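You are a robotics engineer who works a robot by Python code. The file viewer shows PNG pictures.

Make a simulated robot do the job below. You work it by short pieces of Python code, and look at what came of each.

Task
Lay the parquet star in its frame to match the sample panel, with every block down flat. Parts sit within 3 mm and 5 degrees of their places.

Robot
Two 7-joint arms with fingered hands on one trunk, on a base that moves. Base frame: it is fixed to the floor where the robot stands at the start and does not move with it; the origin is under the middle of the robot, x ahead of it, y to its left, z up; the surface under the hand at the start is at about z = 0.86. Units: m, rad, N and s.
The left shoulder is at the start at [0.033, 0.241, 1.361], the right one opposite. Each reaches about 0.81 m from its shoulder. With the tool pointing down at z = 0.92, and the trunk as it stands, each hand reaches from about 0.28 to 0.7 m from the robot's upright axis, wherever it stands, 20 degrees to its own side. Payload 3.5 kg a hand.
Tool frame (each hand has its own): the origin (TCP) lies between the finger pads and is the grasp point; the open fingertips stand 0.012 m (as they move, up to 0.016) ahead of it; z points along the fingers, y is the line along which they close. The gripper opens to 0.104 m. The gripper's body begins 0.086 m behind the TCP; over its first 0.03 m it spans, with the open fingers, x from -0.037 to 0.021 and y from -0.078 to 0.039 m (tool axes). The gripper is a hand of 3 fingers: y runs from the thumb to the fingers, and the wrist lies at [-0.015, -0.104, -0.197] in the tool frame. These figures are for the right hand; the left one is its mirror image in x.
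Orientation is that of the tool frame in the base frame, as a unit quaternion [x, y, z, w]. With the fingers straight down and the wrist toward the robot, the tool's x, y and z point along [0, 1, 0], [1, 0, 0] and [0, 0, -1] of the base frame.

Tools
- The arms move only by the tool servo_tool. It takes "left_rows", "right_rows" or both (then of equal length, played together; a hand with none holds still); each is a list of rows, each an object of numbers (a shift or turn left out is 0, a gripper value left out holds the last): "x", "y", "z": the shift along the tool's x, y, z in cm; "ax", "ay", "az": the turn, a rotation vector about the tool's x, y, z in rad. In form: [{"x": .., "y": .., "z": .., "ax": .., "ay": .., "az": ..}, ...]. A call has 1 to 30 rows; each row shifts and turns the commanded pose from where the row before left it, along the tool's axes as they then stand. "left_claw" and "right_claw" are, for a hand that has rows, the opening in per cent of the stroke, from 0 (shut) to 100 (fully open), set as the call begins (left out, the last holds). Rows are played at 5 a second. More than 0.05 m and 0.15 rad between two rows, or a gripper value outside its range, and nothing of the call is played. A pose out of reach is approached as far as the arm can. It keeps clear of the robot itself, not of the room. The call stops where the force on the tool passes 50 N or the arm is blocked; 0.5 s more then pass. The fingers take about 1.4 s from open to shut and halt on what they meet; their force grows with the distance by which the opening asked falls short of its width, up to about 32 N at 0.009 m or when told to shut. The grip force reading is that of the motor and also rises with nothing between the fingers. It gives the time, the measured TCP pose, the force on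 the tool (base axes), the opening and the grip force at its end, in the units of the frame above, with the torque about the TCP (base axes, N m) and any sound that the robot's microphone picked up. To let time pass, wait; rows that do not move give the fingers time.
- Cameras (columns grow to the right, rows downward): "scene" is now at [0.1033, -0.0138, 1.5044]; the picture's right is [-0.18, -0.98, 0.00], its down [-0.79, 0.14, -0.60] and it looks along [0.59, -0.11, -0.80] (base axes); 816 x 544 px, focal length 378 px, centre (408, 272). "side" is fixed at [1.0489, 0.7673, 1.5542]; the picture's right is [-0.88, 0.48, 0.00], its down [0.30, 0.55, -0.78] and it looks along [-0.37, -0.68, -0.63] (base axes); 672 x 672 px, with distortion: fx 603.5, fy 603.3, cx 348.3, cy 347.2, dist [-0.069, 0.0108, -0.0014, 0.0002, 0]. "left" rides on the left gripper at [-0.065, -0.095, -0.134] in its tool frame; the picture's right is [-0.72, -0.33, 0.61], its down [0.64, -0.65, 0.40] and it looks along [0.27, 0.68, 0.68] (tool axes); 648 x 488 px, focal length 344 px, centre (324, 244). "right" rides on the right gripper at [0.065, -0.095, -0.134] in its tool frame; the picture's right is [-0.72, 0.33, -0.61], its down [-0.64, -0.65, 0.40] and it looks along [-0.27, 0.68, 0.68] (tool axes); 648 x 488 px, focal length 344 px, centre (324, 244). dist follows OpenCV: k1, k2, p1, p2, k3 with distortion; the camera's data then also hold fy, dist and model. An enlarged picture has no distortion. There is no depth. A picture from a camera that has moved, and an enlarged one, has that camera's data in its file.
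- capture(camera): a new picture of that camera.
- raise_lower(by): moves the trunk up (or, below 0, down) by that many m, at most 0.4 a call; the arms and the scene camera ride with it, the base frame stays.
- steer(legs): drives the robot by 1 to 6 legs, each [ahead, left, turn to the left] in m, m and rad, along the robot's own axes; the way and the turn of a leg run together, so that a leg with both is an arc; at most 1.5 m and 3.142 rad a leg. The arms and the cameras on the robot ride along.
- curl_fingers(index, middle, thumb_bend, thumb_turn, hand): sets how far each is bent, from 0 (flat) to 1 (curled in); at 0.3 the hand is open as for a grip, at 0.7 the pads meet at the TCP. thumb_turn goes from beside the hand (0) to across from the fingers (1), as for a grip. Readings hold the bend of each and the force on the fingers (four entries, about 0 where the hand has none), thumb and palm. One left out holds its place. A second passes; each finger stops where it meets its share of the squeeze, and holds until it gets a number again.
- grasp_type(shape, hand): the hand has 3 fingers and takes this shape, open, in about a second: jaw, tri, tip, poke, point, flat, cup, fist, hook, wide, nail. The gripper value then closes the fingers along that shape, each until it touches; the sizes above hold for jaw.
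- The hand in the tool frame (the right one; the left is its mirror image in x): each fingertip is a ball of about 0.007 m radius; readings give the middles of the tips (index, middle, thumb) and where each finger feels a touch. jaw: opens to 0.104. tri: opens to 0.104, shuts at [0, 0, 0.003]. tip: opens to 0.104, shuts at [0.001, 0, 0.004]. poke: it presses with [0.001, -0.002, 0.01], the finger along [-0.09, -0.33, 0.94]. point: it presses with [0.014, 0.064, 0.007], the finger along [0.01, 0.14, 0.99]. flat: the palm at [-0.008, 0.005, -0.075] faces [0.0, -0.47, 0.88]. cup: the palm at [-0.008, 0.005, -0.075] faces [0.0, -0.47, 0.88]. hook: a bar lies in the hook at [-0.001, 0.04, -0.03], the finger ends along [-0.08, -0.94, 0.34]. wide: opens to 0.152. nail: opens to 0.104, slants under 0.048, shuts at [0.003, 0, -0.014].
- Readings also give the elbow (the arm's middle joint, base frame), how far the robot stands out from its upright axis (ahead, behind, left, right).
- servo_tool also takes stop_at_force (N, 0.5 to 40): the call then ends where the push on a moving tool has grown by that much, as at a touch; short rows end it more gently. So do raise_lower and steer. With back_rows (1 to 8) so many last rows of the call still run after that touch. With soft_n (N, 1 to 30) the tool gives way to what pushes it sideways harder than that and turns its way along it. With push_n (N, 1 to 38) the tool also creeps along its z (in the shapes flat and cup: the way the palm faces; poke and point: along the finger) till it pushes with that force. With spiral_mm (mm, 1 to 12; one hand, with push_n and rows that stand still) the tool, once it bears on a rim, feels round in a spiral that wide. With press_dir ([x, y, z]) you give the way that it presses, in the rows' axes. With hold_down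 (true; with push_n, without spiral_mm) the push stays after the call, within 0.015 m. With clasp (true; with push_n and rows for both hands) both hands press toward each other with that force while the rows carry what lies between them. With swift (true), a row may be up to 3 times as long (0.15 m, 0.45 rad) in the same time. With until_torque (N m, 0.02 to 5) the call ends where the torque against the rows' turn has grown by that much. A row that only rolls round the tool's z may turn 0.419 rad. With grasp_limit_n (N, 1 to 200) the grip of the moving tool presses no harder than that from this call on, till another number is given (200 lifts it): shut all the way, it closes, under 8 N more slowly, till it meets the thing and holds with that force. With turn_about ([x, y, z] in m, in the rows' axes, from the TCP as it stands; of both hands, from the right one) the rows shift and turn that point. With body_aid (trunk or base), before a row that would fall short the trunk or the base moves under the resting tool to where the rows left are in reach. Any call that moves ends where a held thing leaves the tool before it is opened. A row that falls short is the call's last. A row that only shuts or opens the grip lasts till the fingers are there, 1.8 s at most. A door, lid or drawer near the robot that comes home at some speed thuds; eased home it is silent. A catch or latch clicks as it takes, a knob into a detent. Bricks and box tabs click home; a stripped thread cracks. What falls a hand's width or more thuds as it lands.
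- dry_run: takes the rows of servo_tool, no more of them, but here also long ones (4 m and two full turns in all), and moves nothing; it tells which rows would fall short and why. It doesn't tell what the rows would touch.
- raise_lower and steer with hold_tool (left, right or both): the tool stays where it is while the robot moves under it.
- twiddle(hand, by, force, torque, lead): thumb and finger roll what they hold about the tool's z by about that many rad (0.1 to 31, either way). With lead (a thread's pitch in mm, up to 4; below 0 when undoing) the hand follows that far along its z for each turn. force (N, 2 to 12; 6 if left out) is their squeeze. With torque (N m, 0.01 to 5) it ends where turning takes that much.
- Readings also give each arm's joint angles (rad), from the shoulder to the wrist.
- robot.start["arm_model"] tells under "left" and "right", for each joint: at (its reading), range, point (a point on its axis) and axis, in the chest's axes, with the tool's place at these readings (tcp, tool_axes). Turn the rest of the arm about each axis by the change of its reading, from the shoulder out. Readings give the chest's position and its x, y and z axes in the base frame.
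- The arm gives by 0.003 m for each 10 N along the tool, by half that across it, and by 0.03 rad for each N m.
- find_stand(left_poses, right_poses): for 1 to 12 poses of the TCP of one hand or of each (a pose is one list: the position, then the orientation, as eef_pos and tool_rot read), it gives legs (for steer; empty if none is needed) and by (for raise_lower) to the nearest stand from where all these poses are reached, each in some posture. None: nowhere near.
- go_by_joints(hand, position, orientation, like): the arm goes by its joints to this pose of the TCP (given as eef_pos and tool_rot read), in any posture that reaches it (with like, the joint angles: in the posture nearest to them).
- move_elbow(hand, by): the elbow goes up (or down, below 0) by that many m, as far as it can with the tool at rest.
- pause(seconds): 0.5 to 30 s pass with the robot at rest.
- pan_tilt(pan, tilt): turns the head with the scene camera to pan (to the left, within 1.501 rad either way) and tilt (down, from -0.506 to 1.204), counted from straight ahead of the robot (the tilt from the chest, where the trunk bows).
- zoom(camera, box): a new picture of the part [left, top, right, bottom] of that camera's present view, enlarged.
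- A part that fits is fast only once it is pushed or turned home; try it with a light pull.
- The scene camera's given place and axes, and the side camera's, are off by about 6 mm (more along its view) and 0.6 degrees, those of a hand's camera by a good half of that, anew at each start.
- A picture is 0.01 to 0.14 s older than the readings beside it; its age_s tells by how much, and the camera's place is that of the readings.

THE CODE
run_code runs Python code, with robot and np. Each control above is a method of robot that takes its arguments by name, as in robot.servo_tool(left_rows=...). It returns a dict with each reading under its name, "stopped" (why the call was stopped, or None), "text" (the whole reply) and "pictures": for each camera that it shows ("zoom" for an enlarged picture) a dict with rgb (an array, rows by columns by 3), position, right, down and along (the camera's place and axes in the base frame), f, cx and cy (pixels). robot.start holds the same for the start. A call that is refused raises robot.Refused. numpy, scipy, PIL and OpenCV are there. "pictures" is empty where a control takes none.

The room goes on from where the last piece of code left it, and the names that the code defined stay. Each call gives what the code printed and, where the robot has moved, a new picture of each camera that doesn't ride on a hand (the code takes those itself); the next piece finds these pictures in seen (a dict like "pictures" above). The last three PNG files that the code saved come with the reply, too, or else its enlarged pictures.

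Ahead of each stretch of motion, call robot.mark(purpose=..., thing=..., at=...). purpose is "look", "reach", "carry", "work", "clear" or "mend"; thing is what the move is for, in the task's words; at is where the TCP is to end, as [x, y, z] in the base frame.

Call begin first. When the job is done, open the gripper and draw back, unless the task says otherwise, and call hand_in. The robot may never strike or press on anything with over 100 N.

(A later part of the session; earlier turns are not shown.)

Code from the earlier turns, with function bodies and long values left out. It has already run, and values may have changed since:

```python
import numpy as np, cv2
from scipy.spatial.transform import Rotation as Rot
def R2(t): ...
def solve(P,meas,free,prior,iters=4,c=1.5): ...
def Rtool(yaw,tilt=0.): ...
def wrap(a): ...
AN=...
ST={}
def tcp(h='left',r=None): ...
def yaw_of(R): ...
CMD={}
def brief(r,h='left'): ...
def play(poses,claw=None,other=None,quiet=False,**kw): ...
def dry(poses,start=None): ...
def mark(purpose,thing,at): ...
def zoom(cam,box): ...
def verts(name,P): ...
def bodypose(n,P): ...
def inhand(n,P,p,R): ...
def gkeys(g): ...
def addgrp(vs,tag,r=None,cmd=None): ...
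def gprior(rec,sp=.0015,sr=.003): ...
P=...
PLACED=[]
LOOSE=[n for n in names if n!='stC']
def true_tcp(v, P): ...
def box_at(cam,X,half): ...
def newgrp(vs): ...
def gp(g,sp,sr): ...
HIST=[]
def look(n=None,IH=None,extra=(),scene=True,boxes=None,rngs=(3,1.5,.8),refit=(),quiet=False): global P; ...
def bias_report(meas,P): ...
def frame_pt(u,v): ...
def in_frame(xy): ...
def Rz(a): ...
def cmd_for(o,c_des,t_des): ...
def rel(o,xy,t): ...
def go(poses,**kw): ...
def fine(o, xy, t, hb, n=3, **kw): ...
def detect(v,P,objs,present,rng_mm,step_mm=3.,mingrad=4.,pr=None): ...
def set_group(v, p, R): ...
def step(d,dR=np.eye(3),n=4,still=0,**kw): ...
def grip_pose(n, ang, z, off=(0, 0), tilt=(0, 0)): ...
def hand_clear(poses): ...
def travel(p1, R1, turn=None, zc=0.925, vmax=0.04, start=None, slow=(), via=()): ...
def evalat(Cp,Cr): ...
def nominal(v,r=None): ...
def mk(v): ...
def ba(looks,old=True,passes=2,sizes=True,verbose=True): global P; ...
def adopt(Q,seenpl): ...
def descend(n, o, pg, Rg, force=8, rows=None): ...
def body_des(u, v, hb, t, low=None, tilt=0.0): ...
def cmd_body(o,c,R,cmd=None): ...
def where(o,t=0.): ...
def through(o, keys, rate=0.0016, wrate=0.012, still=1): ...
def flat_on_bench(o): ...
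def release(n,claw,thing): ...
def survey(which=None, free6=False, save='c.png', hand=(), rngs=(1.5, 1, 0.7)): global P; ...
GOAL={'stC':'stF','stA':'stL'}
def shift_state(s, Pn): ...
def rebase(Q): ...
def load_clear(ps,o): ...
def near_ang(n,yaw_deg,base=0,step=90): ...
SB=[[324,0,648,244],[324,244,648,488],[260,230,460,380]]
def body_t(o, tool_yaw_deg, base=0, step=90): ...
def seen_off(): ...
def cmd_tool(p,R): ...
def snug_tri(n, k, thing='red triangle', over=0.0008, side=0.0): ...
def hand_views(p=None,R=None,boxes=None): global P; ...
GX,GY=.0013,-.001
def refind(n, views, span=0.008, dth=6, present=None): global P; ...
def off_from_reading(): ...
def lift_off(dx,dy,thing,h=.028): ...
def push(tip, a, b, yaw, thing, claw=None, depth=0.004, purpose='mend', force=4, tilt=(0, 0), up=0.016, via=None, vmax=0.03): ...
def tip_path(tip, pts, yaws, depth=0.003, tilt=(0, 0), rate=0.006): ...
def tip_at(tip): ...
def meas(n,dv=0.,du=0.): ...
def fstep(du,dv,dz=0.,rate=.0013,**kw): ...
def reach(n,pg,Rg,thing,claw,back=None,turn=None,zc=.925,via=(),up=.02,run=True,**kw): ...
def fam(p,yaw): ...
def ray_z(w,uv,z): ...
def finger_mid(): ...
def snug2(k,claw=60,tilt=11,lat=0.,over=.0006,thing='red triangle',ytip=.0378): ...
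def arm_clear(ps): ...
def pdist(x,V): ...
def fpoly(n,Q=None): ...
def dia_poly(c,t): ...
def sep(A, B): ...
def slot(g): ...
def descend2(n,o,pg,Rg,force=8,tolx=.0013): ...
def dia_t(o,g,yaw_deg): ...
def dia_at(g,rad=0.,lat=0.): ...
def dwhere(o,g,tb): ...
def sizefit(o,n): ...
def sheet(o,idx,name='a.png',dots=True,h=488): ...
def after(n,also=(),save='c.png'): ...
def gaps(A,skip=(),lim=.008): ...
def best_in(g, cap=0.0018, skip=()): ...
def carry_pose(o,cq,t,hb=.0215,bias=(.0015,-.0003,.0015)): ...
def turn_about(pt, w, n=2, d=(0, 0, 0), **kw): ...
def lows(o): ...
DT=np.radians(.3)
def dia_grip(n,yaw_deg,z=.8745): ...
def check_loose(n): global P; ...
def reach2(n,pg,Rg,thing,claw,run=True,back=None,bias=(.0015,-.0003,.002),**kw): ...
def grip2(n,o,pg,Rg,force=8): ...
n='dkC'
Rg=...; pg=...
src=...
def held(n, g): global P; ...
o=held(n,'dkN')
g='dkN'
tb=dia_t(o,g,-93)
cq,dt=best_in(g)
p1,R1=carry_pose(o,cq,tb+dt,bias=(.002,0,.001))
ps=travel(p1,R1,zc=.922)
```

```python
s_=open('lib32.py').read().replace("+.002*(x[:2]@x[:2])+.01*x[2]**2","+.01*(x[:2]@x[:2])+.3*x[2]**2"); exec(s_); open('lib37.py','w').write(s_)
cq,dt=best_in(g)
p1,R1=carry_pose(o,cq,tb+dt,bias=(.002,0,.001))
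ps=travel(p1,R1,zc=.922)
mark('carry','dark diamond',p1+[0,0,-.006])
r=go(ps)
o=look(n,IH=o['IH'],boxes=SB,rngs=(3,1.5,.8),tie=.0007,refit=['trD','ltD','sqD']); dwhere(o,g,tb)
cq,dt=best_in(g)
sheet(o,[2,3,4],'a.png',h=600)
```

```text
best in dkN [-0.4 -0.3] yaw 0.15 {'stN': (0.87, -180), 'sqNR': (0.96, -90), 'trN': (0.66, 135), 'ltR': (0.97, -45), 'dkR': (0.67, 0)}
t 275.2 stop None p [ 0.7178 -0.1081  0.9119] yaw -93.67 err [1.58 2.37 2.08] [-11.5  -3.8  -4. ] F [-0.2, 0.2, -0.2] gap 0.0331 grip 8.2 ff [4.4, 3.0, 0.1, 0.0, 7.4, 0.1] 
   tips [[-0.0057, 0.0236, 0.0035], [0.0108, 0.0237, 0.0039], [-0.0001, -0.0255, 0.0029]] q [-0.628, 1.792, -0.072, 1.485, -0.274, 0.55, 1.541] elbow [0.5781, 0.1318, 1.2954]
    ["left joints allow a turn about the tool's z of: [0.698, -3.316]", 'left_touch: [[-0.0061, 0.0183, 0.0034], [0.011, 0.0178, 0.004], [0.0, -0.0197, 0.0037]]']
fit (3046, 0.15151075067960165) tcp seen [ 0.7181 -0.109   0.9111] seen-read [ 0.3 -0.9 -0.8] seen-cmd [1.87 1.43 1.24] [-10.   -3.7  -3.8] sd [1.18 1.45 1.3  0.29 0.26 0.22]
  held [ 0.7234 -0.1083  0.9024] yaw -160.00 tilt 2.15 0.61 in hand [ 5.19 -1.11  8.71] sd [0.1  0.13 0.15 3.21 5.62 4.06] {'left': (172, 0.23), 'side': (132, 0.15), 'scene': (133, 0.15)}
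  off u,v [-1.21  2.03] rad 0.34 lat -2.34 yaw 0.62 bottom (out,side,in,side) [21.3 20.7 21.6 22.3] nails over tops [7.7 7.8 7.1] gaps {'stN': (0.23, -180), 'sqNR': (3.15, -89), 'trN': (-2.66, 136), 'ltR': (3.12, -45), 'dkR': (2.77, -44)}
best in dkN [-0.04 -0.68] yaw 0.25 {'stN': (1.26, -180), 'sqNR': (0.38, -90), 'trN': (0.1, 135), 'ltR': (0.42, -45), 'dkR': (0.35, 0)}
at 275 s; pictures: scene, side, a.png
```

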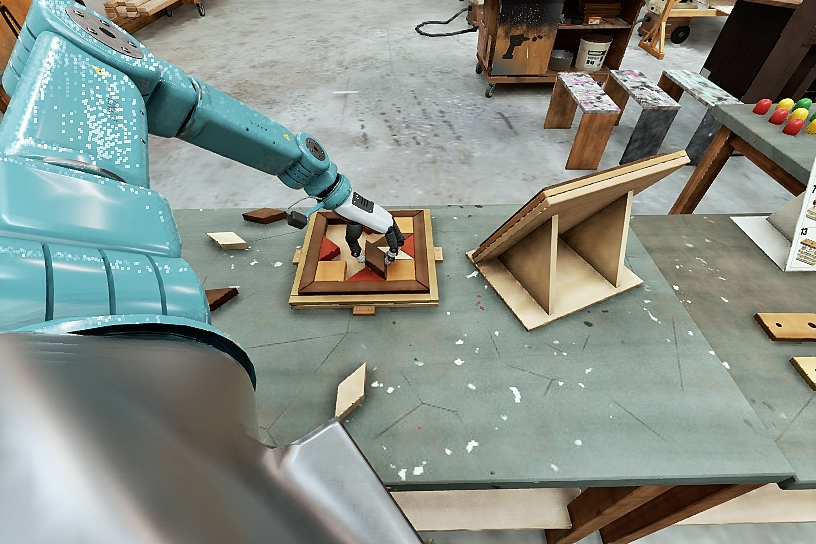

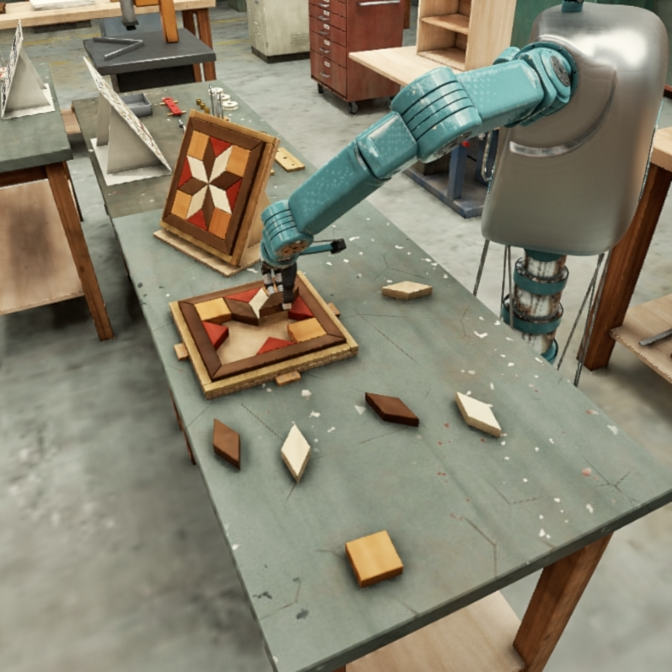

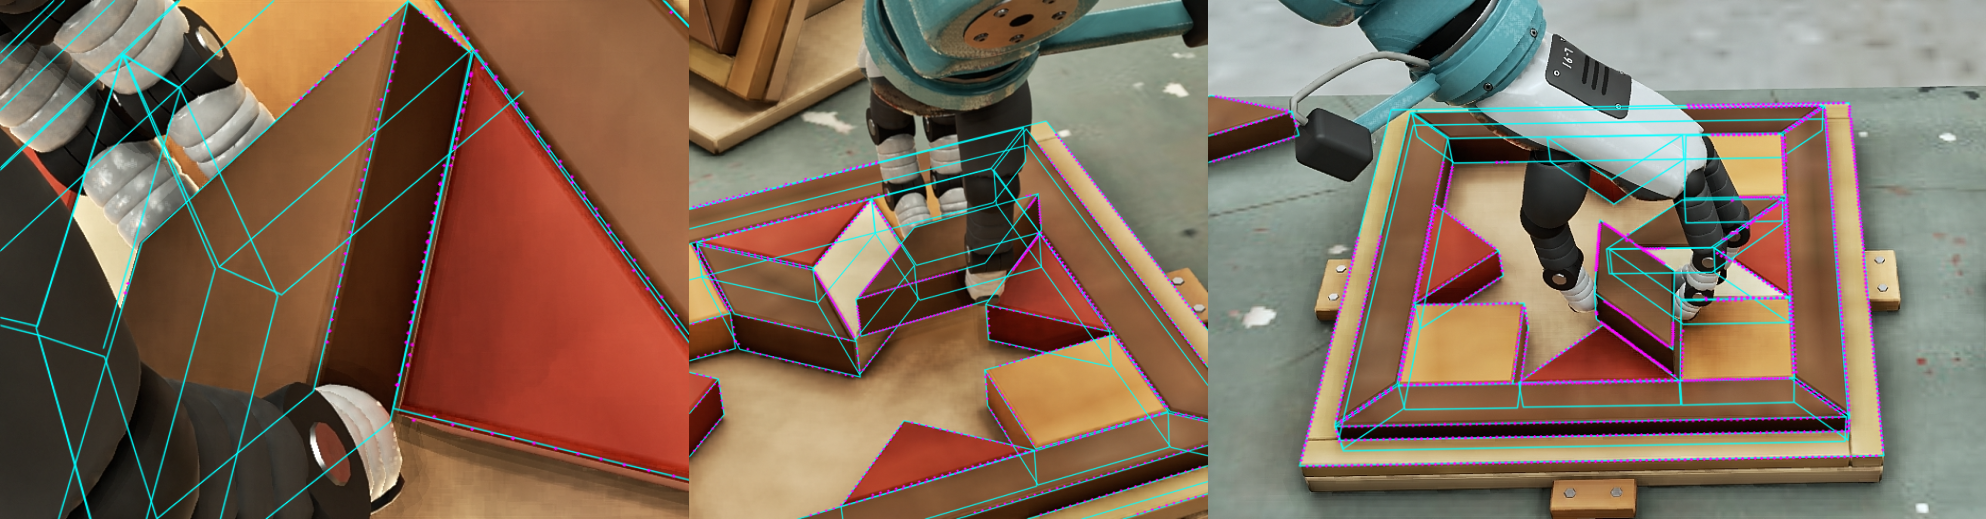

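```python
src='''
def bdes(cq,hb,t,low=None,tilt=0.):
    # like body_des, but cq is the middle of the block's bottom face; low in degrees of the frame
    if not tilt: return body_des(*cq,hb,t)
    d=np.array([np.cos(np.radians(low)),np.sin(np.radians(low))]); a=np.radians(tilt)
    return body_des(*(np.array(cq)+d*P['h']/2*np.sin(a)),hb,t,d,a)
def dirv(deg): return np.array([np.cos(np.radians(deg)),np.sin(np.radians(deg))])
'''
open('lib38.py','w').write(src); exec(src)
for q in('trD','ltD','sqD'):
    old=[HIST[-3]['state'][q+k] for k in('.x','.y','.t')]; print(q,np.round(R2(P['fr.t']).T@(np.array([P[q+'.x'],P[q+'.y']])-old[:2])*1000,2),round(np.degrees(P[q+'.t']-old[2]),2))
    P[q+'.x'],P[q+'.y'],P[q+'.t']=old
c0=slot(g)[0]; print(gaps(dia_poly(c0,tb)))
q1=c0+dirv(-45)*.0012+dirv(45)*.0015
keys=[bdes(q1,.0205,tb,135,4.5),bdes(q1,.0172,tb,135,4.5)]
ps=through(o,keys,rate=.0012,wrate=.02); print(len(ps))
r=go(ps,stop_at_force=4)
o=look(n,prev=o,boxes=SB,tie=.0003); dwhere(o,g,tb)
sheet(o,[2,3,4],'b.png',h=600)
```

```text
trD [-0.07 -1.4 ] -0.39
ltD [0.1  0.12] -0.02
sqD [ 0.19 -0.  ] 0.49
{'stN': (1.22, -180), 'sqNR': (1.26, -90), 'trN': (0.61, 135), 'ltR': (0.92, -45), 'dkR': (0.22, 0)}
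10
t 277.4 stop None p [ 0.7195 -0.1113  0.9076] yaw -94.33 err [ 1.37 -0.59  2.38] [-9.7 -3.8 -0.9] F [-1.3, 0.1, 1.5] gap 0.0331 grip 7.3 ff [4.4, 2.9, 0.1, 0.0, 8.1, 0.1] 
   tips [[-0.0057, 0.0236, 0.0035], [0.0108, 0.0237, 0.0039], [-0.0001, -0.0255, 0.0029]] q [-0.433, 1.679, -0.206, 1.51, -0.29, 0.511, 1.429] elbow [0.5688, 0.1559, 1.2753]
    ["left joints allow a turn about the tool's z of: [0.0, -3.491]", 'left_touch: [[-0.0063, 0.019, 0.0042], [0.0115, 0.0176, 0.0036], [0.0002, -0.0211, 0.003]]']
fit (2924, 0.15594677614757801) tcp seen [ 0.7199 -0.1103  0.9073] seen-read [ 0.4  1.  -0.3] seen-cmd [1.78 0.39 2.12] [-8.8 -3.  -1.3] sd [1.12 1.39 1.31 0.28 0.24 0.21]
  held [ 0.7257 -0.1106  0.899 ] yaw -160.30 tilt -3.62 -2.34 in hand [ 5.2  -0.95  8.7 ] sd [0.1  0.14 0.15 3.21 5.23 3.99] {'left': (176, 0.16), 'side': (106, 0.12), 'scene': (107, 0.14)}
  off u,v [ 1.77 -1.02] rad -1.25 lat 1.62 yaw 0.31 bottom (out,side,in,side) [17.2 19.7 19.  16.6] nails over tops [5.8 7.  1.1] gaps {'sqNR': (0.08, -90), 'trN': (2.74, 135), 'ltR': (-1.03, -45), 'dkR': (-1.42, 0)}
at 277 s; pictures: scene, side, b.png
```

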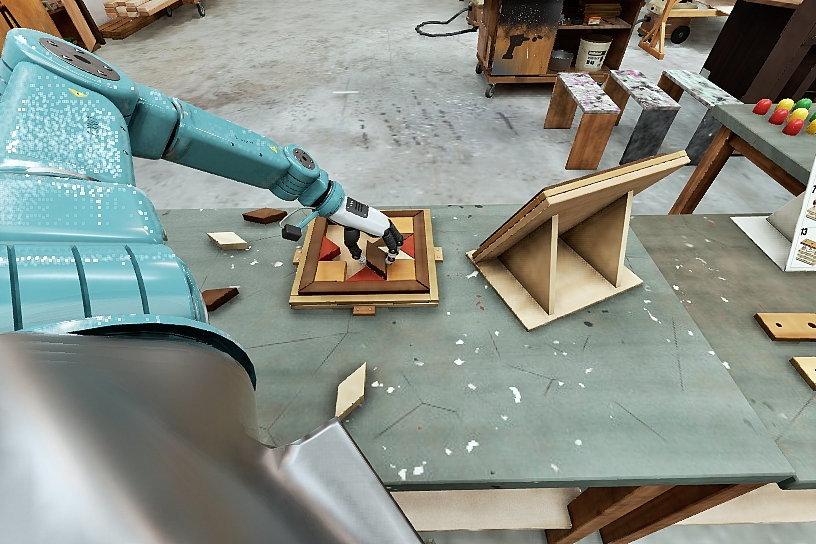

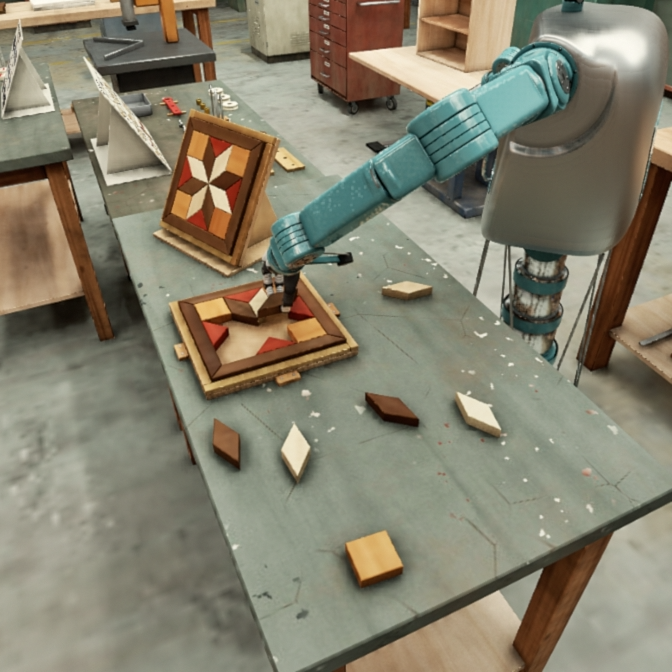

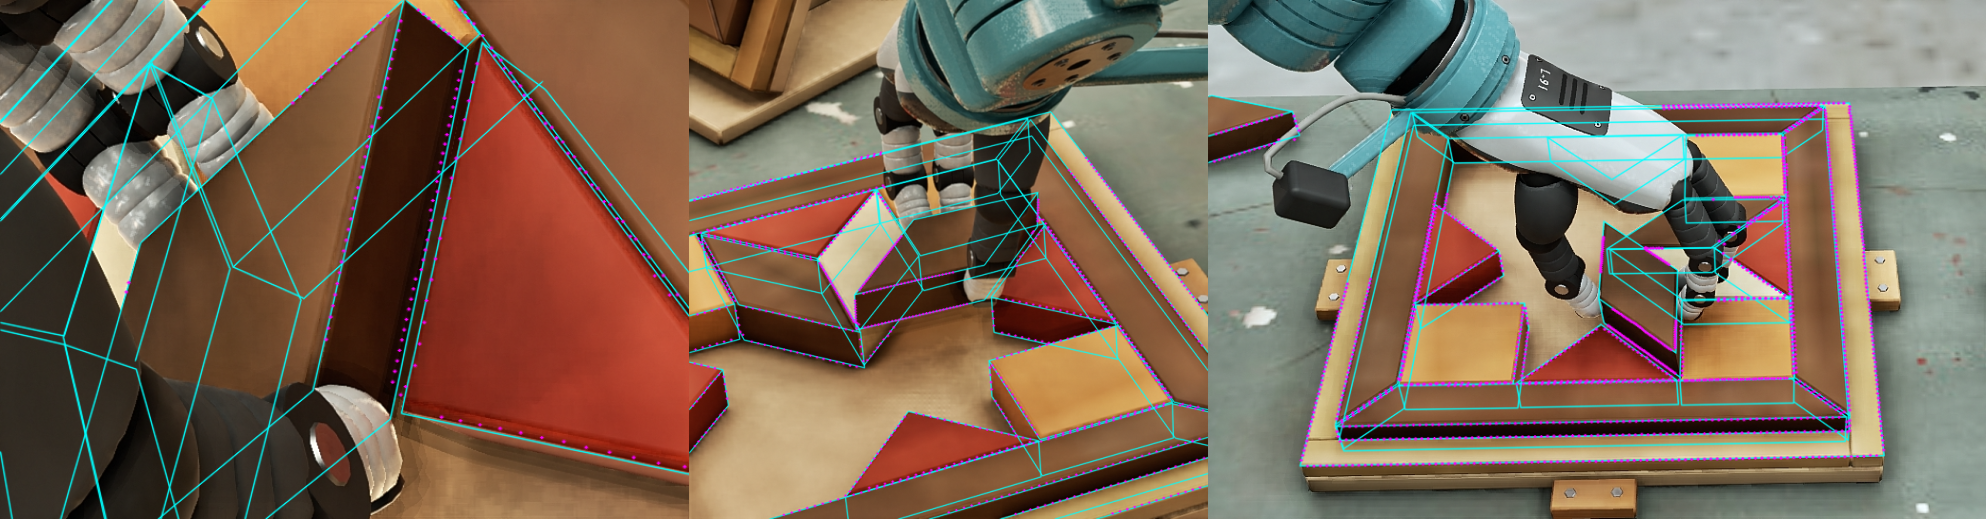

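```python
q2=c0+np.array([-.0006,.0002])
keys=[bdes(q2,.0171,tb,135,3.5)]
ps=through(o,keys,rate=.001,wrate=.02); print(len(ps))
r=go(ps,stop_at_force=4)
o=look(n,prev=o,boxes=SB,tie=.0003); dwhere(o,g,tb)
sheet(o,[2,3,4],'b.png',h=600)
```

```text
4
t 278.4 stop None p [ 0.7183 -0.1086  0.9073] yaw -94.63 err [2.47 1.04 3.07] [-7.6 -6.5 -1.1] F [0.1, -0.2, -0.3] gap 0.0344 grip 7.7 ff [4.7, 3.0, 0.1, 0.0, 7.8, 0.0] 
   tips [[-0.006, 0.0229, 0.0038], [0.0107, 0.0223, 0.0036], [0.0001, -0.0272, 0.0026]] q [-0.461, 1.696, -0.188, 1.52, -0.305, 0.501, 1.449] elbow [0.5698, 0.1494, 1.2746]
    ["left joints allow a turn about the tool's z of: [0.873, -3.491]", 'left_touch: [[-0.0054, 0.0181, 0.0036], [0.0104, 0.0177, 0.0041], [0.0003, -0.0202, 0.0031]]']
fit (2830, 0.15474993023825986) tcp seen [ 0.7184 -0.1095  0.9064] seen-read [ 0.1 -0.9 -0.9] seen-cmd [2.6  0.19 2.15] [-6.3 -6.3 -2. ] sd [1.12 1.42 1.32 0.28 0.24 0.22]
  held [ 0.7246 -0.1092  0.8979] yaw -160.49 tilt -2.80 -3.52 in hand [ 5.5  -1.33  8.8 ] sd [0.11 0.13 0.14 3.26 5.66 4.07] {'left': (106, 0.18), 'side': (104, 0.11), 'scene': (77, 0.1)}
  off u,v [0.77 0.41] rad -0.87 lat -0.09 yaw 0.12 bottom (out,side,in,side) [15.  18.5 19.2 15.7] nails over tops [4.2 5.4 0.6] gaps {'stN': (2.1, -180), 'sqNR': (1.64, -90), 'trN': (1.05, 135), 'ltR': (0.71, -45), 'dkR': (-0.1, -45)}
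at 278 s; pictures: scene, side, b.png
```

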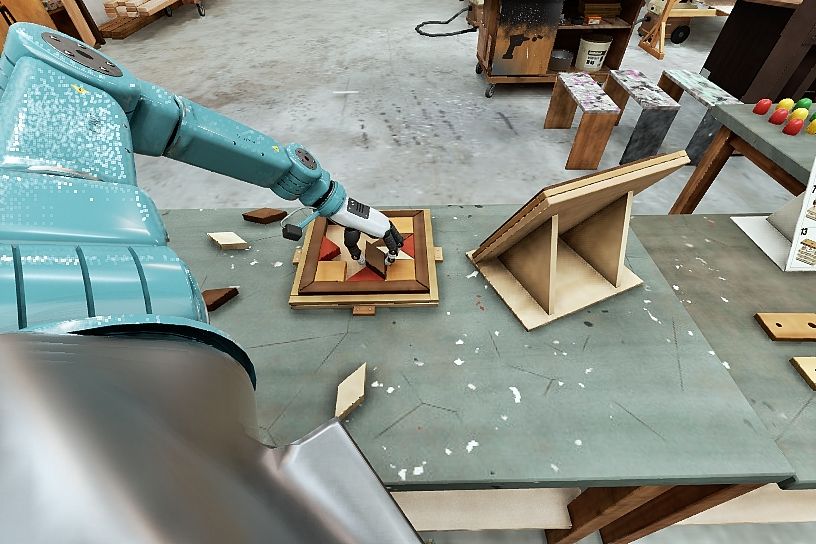

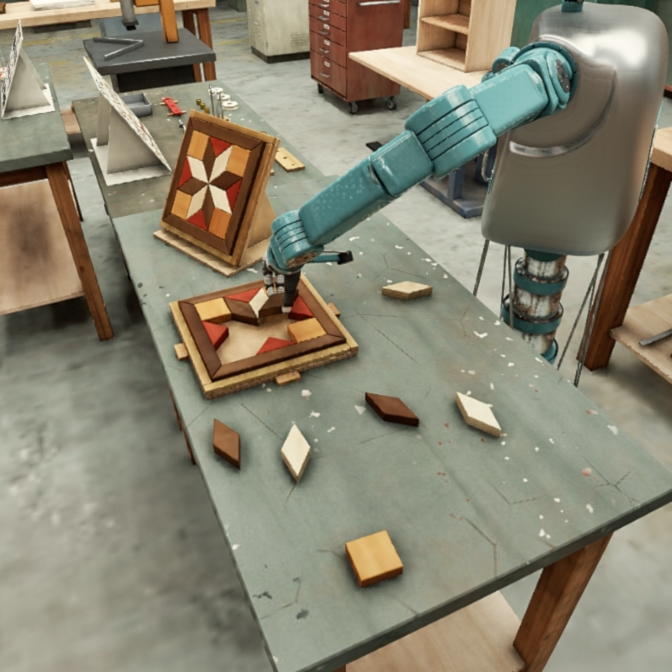

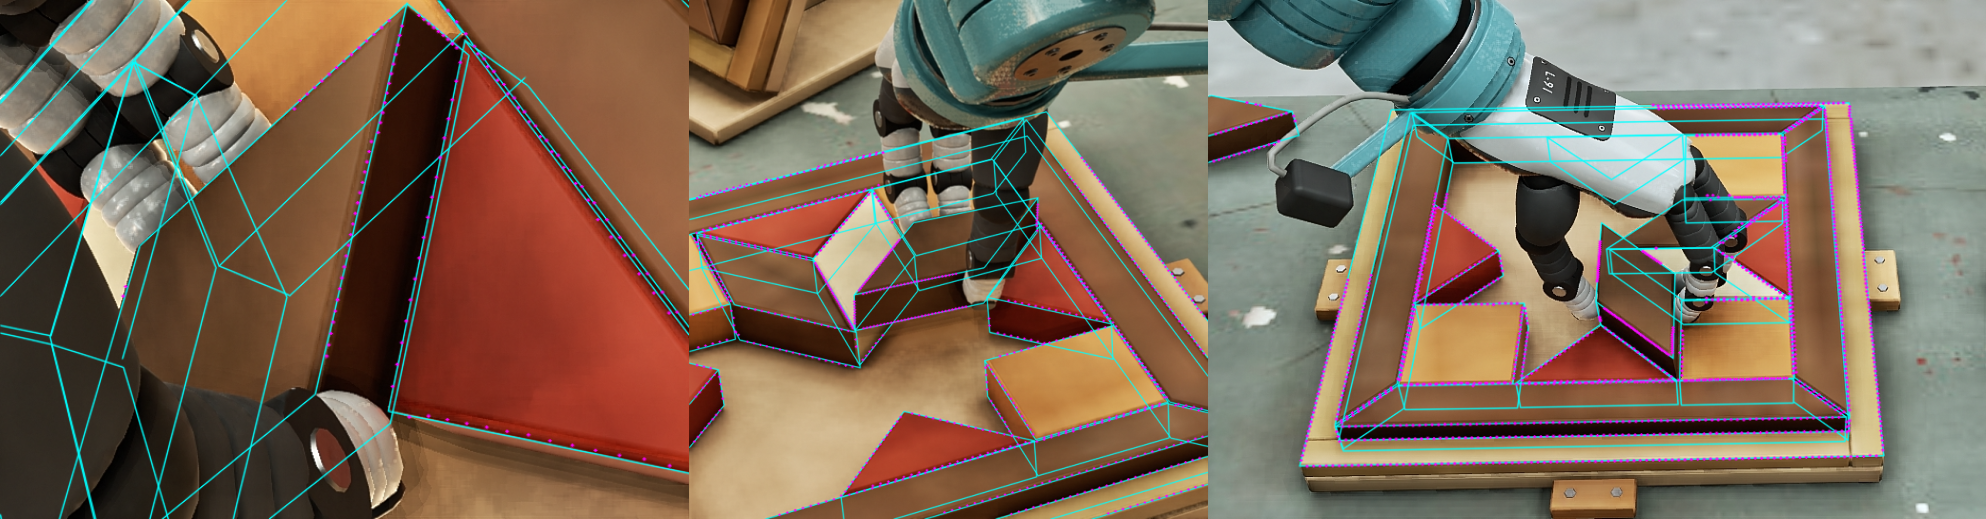

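```python
q3=c0+np.array([-.0005,-.0001])
keys=[bdes(q3+[.0002,0],.0167,tb,140,3.2),bdes(q3,.015,tb,135,.3)]
ps=through(o,keys,rate=.001,wrate=.016); print(len(ps))
r=go(ps,stop_at_force=4)
o=look(n,prev=o,boxes=SB,tie=.0003); dwhere(o,g,tb)
sheet(o,[2,3,4],'b.png',h=600)
```

```text
7
t 280.0 stop None p [ 0.717  -0.1097  0.904 ] yaw -94.60 err [1.45 1.17 1.49] [-10.4  -8.   -1.4] F [1.2, 0.1, 0.3] gap 0.0346 grip 8.0 ff [4.7, 3.1, 0.1, 0.1, 7.9, 0.0] 
   tips [[-0.006, 0.0229, 0.0038], [0.0107, 0.0223, 0.0036], [0.0001, -0.0272, 0.0026]] q [-0.689, 1.738, 0.017, 1.47, -0.3, 0.56, 1.508] elbow [0.5772, 0.136, 1.2805]
    ["left joints allow a turn about the tool's z of: [0.524, -3.316]", 'left_touch: [[-0.0055, 0.0177, 0.0037], [0.0105, 0.0184, 0.0041], [0.0, -0.0209, 0.0028]]']
fit (2804, 0.13820904737758827) tcp seen [ 0.717  -0.1099  0.9043] seen-read [ 0.  -0.2  0.3] seen-cmd [1.5  0.95 1.82] [-8.5 -8.4 -1.6] sd [1.15 1.44 1.31 0.29 0.26 0.2 ]
  held [ 0.7231 -0.1091  0.8956] yaw -160.38 tilt -0.84 -0.77 in hand [ 5.82 -1.63  8.73] sd [0.1  0.13 0.15 3.17 5.7  4.07] {'left': (102, 0.13), 'side': (108, 0.11), 'scene': (86, 0.11)}
  off u,v [-1.2   0.78] rad 0.81 lat -1.18 yaw 0.24 bottom (out,side,in,side) [14.4 15.1 15.2 14.4] nails over tops [ 1.6  1.9 -0.5] gaps {'stN': (0.1, -180), 'sqNR': (1.97, -90), 'trN': (-0.68, 135), 'ltR': (2.3, -45), 'dkR': (1.58, -45)}
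at 280 s; pictures: scene, side, b.png
```

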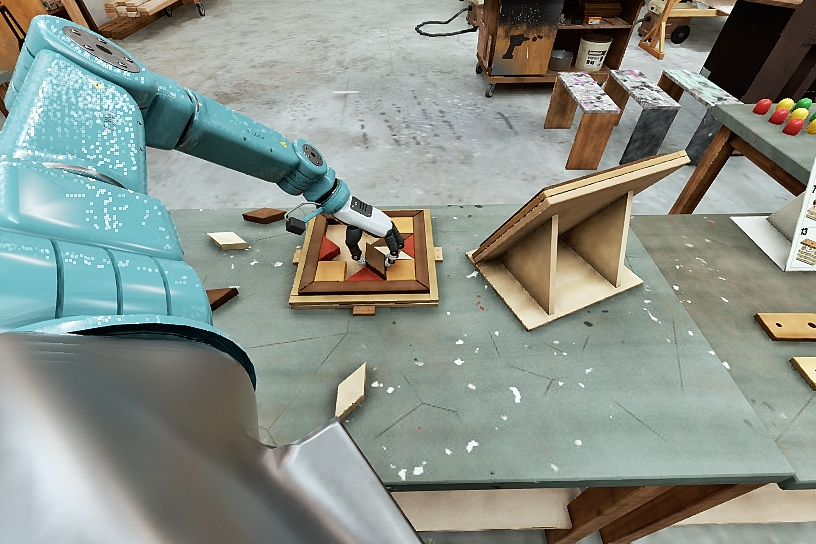

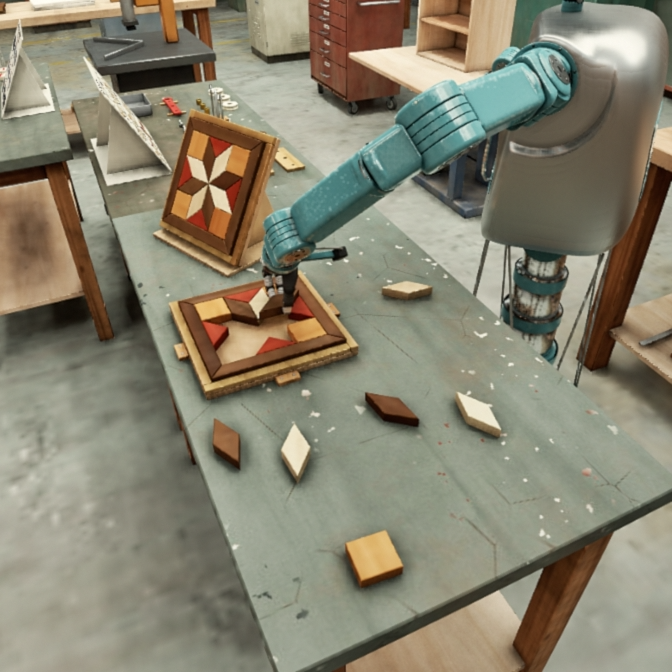

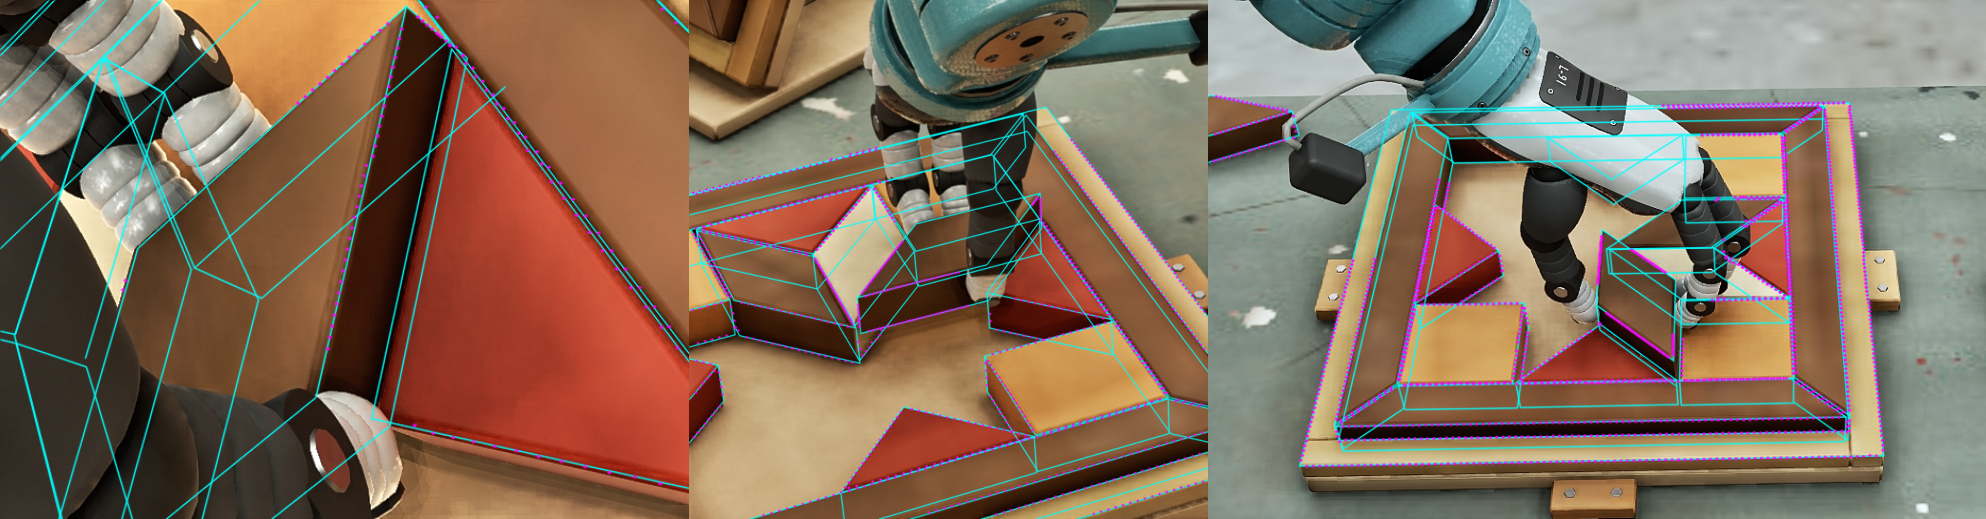

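```python
r=fstep(.0002,-.0019,0,rate=.001,still=1,stop_at_force=4)
o=look(n,prev=o,boxes=SB,tie=.0003); dwhere(o,g,tb)
G=gaps(np.array([in_frame(x) for x in verts(n,P)[4:]]),skip=[n])
if G['sqNR'][0]<.9:
    release(n,47,'dark diamond')
    s=after(n,['trD','sqD','ltD','dkD'])
```

```text
t 280.8 stop None p [ 0.7187 -0.112   0.9042] yaw -94.72 err [3.06 0.77 1.69] [-8.4 -8.1 -3.4] F [0.4, 0.7, -0.9] gap 0.0347 grip 7.5 ff [4.3, 3.0, 0.0, 0.0, 8.1, 0.0] 
   tips [[-0.006, 0.0229, 0.0038], [0.0107, 0.0223, 0.0036], [0.0001, -0.0272, 0.0026]] q [-0.724, 1.745, 0.045, 1.464, -0.29, 0.559, 1.504] elbow [0.5757, 0.1366, 1.2794]
    ["left joints allow a turn about the tool's z of: [0.524, -3.316]", 'left_touch: [[-0.0058, 0.0179, 0.0035], [0.0111, 0.0181, 0.0036], [-0.0009, -0.0211, 0.0031]]']
fit (2846, 0.14488507637319187) tcp seen [ 0.7175 -0.112   0.9039] seen-read [-1.2 -0.  -0.3] seen-cmd [1.86 0.77 1.4 ] [-5.9 -8.4 -2.4] sd [1.15 1.44 1.31 0.29 0.25 0.19]
  held [ 0.7235 -0.1109  0.8952] yaw -160.56 tilt -0.79 -0.40 in hand [ 5.78 -1.87  8.72] sd [0.1  0.12 0.14 3.12 5.71 4.01] {'left': (103, 0.16), 'side': (108, 0.12), 'scene': (95, 0.14)}
  off u,v [-0.73 -1.01] rad 1.06 lat 0.65 yaw 0.06 bottom (out,side,in,side) [14.2 14.7 14.4 14. ] nails over tops [ 1.1  1.4 -0.8] gaps {'stN': (0.51, -180), 'sqNR': (0.26, -90), 'trN': (0.85, 135), 'ltR': (0.72, -45), 'dkR': (0.97, 0)}
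released: gap 0.048 ff [0.0, 0.1, 0.0, 0.1, 0.0, 0.1] []
refound dkC 170 [-47.49 -20.59] -157.94
survey (5793, 0.13604256885040564)
   dkC dkN off [ 0.43 -0.54] yaw -0.49 sd [0.12 0.08]
   trD trN off [-0.51  0.47] yaw 0.13 sd [0.07 0.12]
   sqD sqNR off [-0.47 -0.71] yaw 0.64 sd [0.12 0.09]
   ltD ltR off [ 0.05 -0.66] yaw -0.24 sd [0.1  0.14]
   dkD dkR off [-0.49  0.34] yaw -0.53 sd [0.08 0.16]
gaps {'stN': (1.48, -180), 'sqNR': (0.28, -90), 'trN': (1.44, 135), 'ltR': (0.1, -45), 'dkR': (0.18, -1)}
at 282 s; pictures: scene, side, c.png
```

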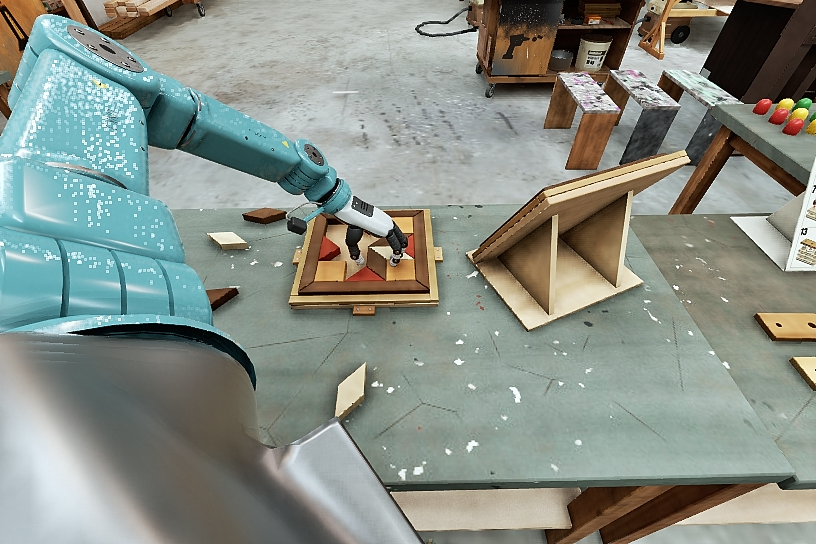

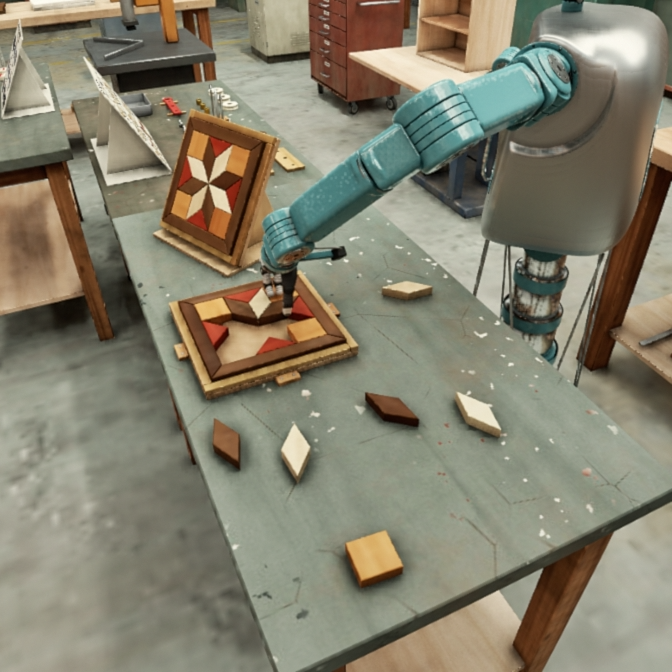

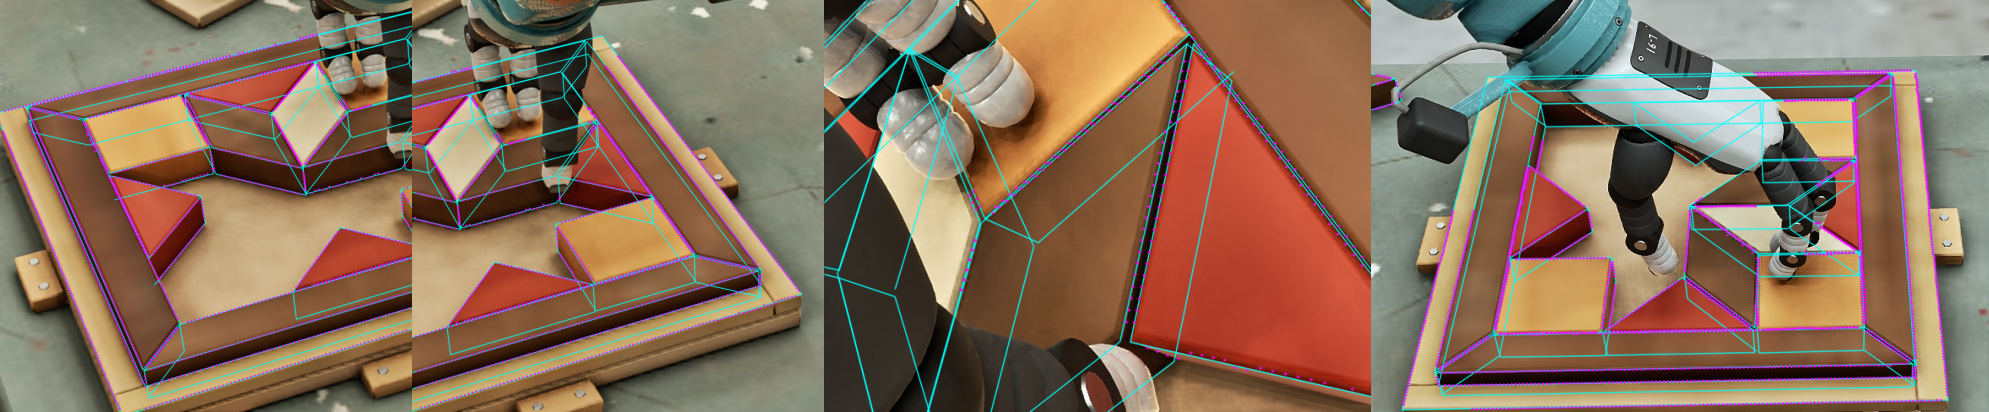

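```python
n='ltC'; pg,Rg=dia_grip(n,-138); print(pg,np.degrees(yaw_of(Rg)))
ps=reach2(n,pg,Rg,'light diamond',57,run=False,r1=.025,bias=(.002,0,0))
fam(pg,-138)
c,t=slot('ltN'); pz=np.r_[frame_pt(*c),.905]; fam(pz,-138)
print(dry(ps[::2]+travel(pz,Rtool(np.radians(-138)),start=ps[-1])))
```

```text
[ 0.46063679 -0.06362618  0.87799472] -138.78621972598958
rows 14 panel 0.137 yaws [-94, -96, -102, -109, -116, -124, -131, -136, -138, -138, -138, -138, -138, -138]
every row is in reach
left fingertips at the last pose, as now bent (base frame): [[0.433, -0.077, 0.877], [0.445, -0.09, 0.877], [0.486, -0.04, 0.879]] [(154, 4.8), (165, 4.4), (183, 3.9), (201, 3.4), (218, 2.9), (236, 2.4), (255, 1.9), (274, 1.3), (284, 1.1), (284, 1.3), (284, 1.3), (284, 1.4), (284, 1.4), (284, 1.5)]
[ 0.461 -0.064  0.878] -138 D 0.311
   q [-0.34  0.3   0.62  2.21  1.22 -1.97 -1.46] jm 0.03 tor 0.087 ben 0.060 pan 0.284 E [0.331 0.151 0.994]
   q [-0.43  0.42  0.56  2.21  1.3  -1.82 -1.4 ] jm 0.19 tor 0.104 ben 0.080 pan 0.284 E [0.349 0.182 1.015]
   q [-0.51  0.55  0.51  2.21  1.37 -1.66 -1.37] jm 0.30 tor 0.120 ben 0.107 pan 0.284 E [0.371 0.209 1.042]
   q [-0.6   0.68  0.47  2.21  1.44 -1.51 -1.34] jm 0.30 tor 0.136 ben 0.136 pan 0.284 E [0.394 0.229 1.071]
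   q [-0.69  0.82  0.45  2.21  1.51 -1.35 -1.32] jm 0.30 tor 0.150 ben 0.140 pan 0.284 E [0.419 0.242 1.103]
   q [-0.8   0.95  0.44  2.21  1.57 -1.18 -1.32] jm 0.30 tor 0.162 ben 0.140 pan 0.284 E [0.445 0.248 1.137]
   q [-0.92  1.09  0.46  2.21  1.64 -1.02 -1.33] jm 0.23 tor 0.166 ben 0.140 pan 0.284 E [0.471 0.246 1.171]
   q [-1.1   1.22  0.53  2.21  1.72 -0.86 -1.35] jm 0.05 tor 0.166 ben 0.140 pan 0.284 E [0.495 0.237 1.205]
   q [ 1.72  1.8  -2.39  2.21  1.82 -0.71 -1.39] jm 0.18 tor 0.166 ben 0.140 pan 0.284 E [0.518 0.221 1.237]
   q [ 1.    1.72 -1.76  2.21  1.96 -0.55 -1.48] jm 0.30 tor 0.166 ben 0.140 pan 0.284 E [0.539 0.198 1.267]
   q [ 0.08  1.75 -0.94  2.21  2.18 -0.41 -1.65] jm 0.30 tor 0.166 ben 0.140 pan 0.284 E [0.557 0.17  1.294]
   q [ 2.77  1.28  2.54  2.21  2.56 -0.3  -1.98] jm 0.02 tor 0.166 ben 0.140 pan 0.284 E [0.571 0.136 1.316]
[ 0.727 -0.071  0.905] -138 D 0.539
   q [ 0.47  0.84  0.32  0.98  1.18 -1.98 -1.92] jm 0.03 tor 0.151 ben 0.156 pan 0.189 E [0.545 0.063 1.091]
   q [ 0.44  0.91  0.19  0.98  1.34 -1.89 -1.89] jm 0.11 tor 0.157 ben 0.167 pan 0.189 E [0.549 0.078 1.102]
   q [ 0.42  0.99  0.05  0.98  1.5  -1.81 -1.88] jm 0.20 tor 0.162 ben 0.167 pan 0.189 E [0.554 0.09  1.116]
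   q [ 0.43  1.07 -0.11  0.98  1.65 -1.73 -1.88] jm 0.28 tor 0.167 ben 0.167 pan 0.189 E [0.559 0.1   1.132]
   q [ 0.46  1.15 -0.3   0.98  1.8  -1.64 -1.89] jm 0.36 tor 0.171 ben 0.167 pan 0.189 E [0.565 0.106 1.149]
   q [ 0.55  1.22 -0.53  0.98  1.95 -1.56 -1.91] jm 0.45 tor 0.175 ben 0.167 pan 0.189 E [0.571 0.11  1.167]
   q [ 0.71  1.28 -0.84  0.98  2.11 -1.49 -1.95] jm 0.52 tor 0.177 ben 0.167 pan 0.189 E [0.576 0.11  1.186]
   q [ 0.96  1.32 -1.24  0.98  2.26 -1.42 -2.  ] jm 0.59 tor 0.178 ben 0.167 pan 0.189 E [0.582 0.106 1.204]
   q [ 1.28  1.33 -1.71  0.98  2.43 -1.36 -2.06] jm 0.43 tor 0.178 ben 0.167 pan 0.189 E [0.587 0.1   1.221]
   q [ 1.57  1.3  -2.15  0.98  2.6  -1.31 -2.13] jm 0.27 tor 0.178 ben 0.167 pan 0.189 E [0.591 0.09  1.237]
   q [ 1.77  1.25 -2.49  0.98  2.77 -1.27 -2.21] jm 0.08 tor 0.176 ben 0.167 pan 0.189 E [0.595 0.078 1.251]
every row is in reach
left fingertips at the last pose, as now bent (base frame): [[0.701, -0.085, 0.902], [0.713, -0.098, 0.903], [0.753, -0.047, 0.903]]
at 282 s; pictures: scene, side
```

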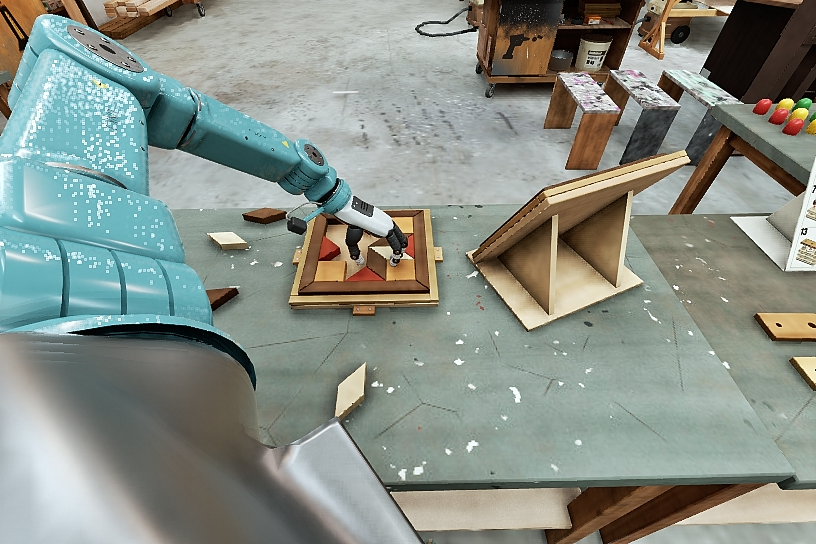

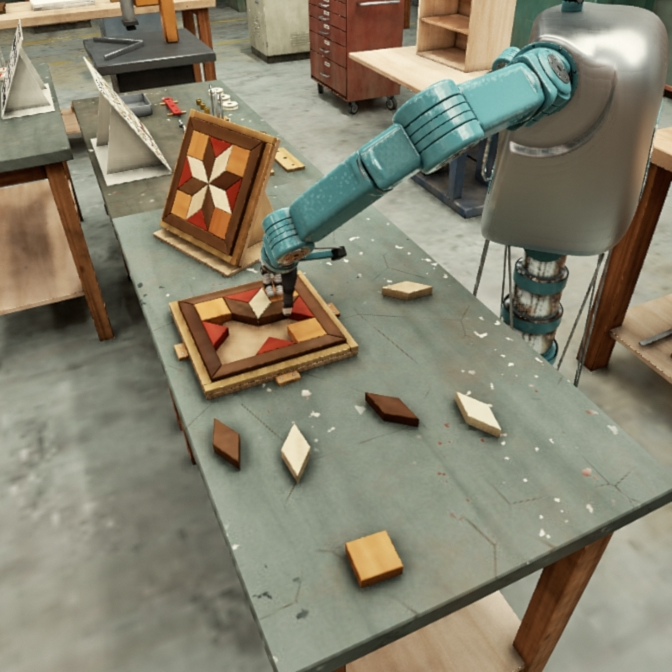

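```python
o=reach2(n,pg,Rg,'light diamond',57,r1=.025,bias=(.002,0,0))
if o:
    pg,Rg=dia_grip(n,-138); r=grip2(n,o,pg,Rg)
    if r:
        o=held(n,'ltN')
        s=survey([q for q in PLACED if q[:2]!='st'])
```

```text
rows 14 panel 0.137 yaws [-94, -96, -102, -109, -116, -124, -131, -136, -138, -138, -138, -138, -138, -138]
ltC side check (161, 0.13040222777556476) [-0.25 -0.22  0.13]
t 285.3 stop None p [ 0.4597 -0.0623  0.8822] yaw -139.03 err [1.06 1.33 0.21] [-8.9 -7.2 -2.3] F [0.4, 0.9, 0.7] gap 0.0579 grip 0.2 ff [0.1, 0.1, 0.1, 0.1, 0.1, 0.0] 
   tips [[-0.0055, 0.0357, 0.0039], [0.0108, 0.0371, 0.0037], [0.0004, -0.0367, 0.0032]] q [-0.384, 1.878, -0.586, 2.225, -0.581, 0.288, 1.147] elbow [0.5695, 0.1363, 1.3234]
    ["left joints allow a turn about the tool's z of: [2.269, -1.047]"]
fit (1572, 0.13282255368618023) tcp seen [ 0.4599 -0.0614  0.8824] seen-read [0.2 0.9 0.2] seen-cmd [1.26 2.23 0.4 ] [-8.5 -6.9 -1.9] sd [1.96 1.94 1.92 0.47 0.45 1.44]
last step [ 0.5 -2.7 -4.4] [4.5 3.9 5. ]
at grip pose, off in tool axes [ 0.1 -0.2  0.3] by reading [ 0.8 -0.7  1.1]
t 287.8 stop None p [ 0.4616 -0.0645  0.8771] yaw -139.18 err [ 2.49  1.86 -0.49] [-5.6 -3.6 -9.9] F [0.5, -0.6, 0.1] gap 0.0355 grip 8.2 ff [5.0, 2.5, 0.1, 0.0, 7.5, 0.0] 
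   tips [[-0.0061, 0.0245, 0.0044], [0.0111, 0.0242, 0.0046], [-0.0001, -0.026, 0.0029]] q [-0.452, 1.869, -0.517, 2.206, -0.602, 0.297, 1.182] elbow [0.5743, 0.1327, 1.3113]
    ["left joints allow a turn about the tool's z of: [2.094, -1.222]", 'left_touch: [[-0.0061, 0.0198, 0.0042], [0.0108, 0.0188, 0.004], [0.0003, -0.0198, 0.003]]']
held (361, 0.11284855733771458) in hand [4.7 0.8 8.7] [179.7   0.2 -23.2] seen-read [-1.   0.   0.6]
survey (5551, 0.1299563950336046)
   sqC sqNL off [-0.73  0.21] yaw -0.10 sd [0.1  0.12]
   trB trL off [-0.65  0.85] yaw 0.13 sd [0.14 0.11]
   trA trF off [0.7  0.57] yaw 0.14 sd [0.09 0.13]
   sqD sqNR off [-0.5  -0.89] yaw 0.22 sd [0.09 0.09]
   sqB sqFR off [ 0.35 -0.62] yaw 0.20 sd [0.1  0.09]
   trC trR off [-0.86 -0.59] yaw 0.09 sd [0.15 0.08]
   trD trN off [-0.51  0.62] yaw 0.11 sd [0.08 0.14]
   ltD ltR off [-0.1 -0.7] yaw -0.28 sd [0.07 0.12]
   dkD dkR off [-0.52  0.36] yaw -0.57 sd [0.07 0.14]
   dkC dkN off [ 0.31 -0.49] yaw -0.53 sd [0.14 0.09]
at 288 s; pictures: scene, side, a.png, c.png
```

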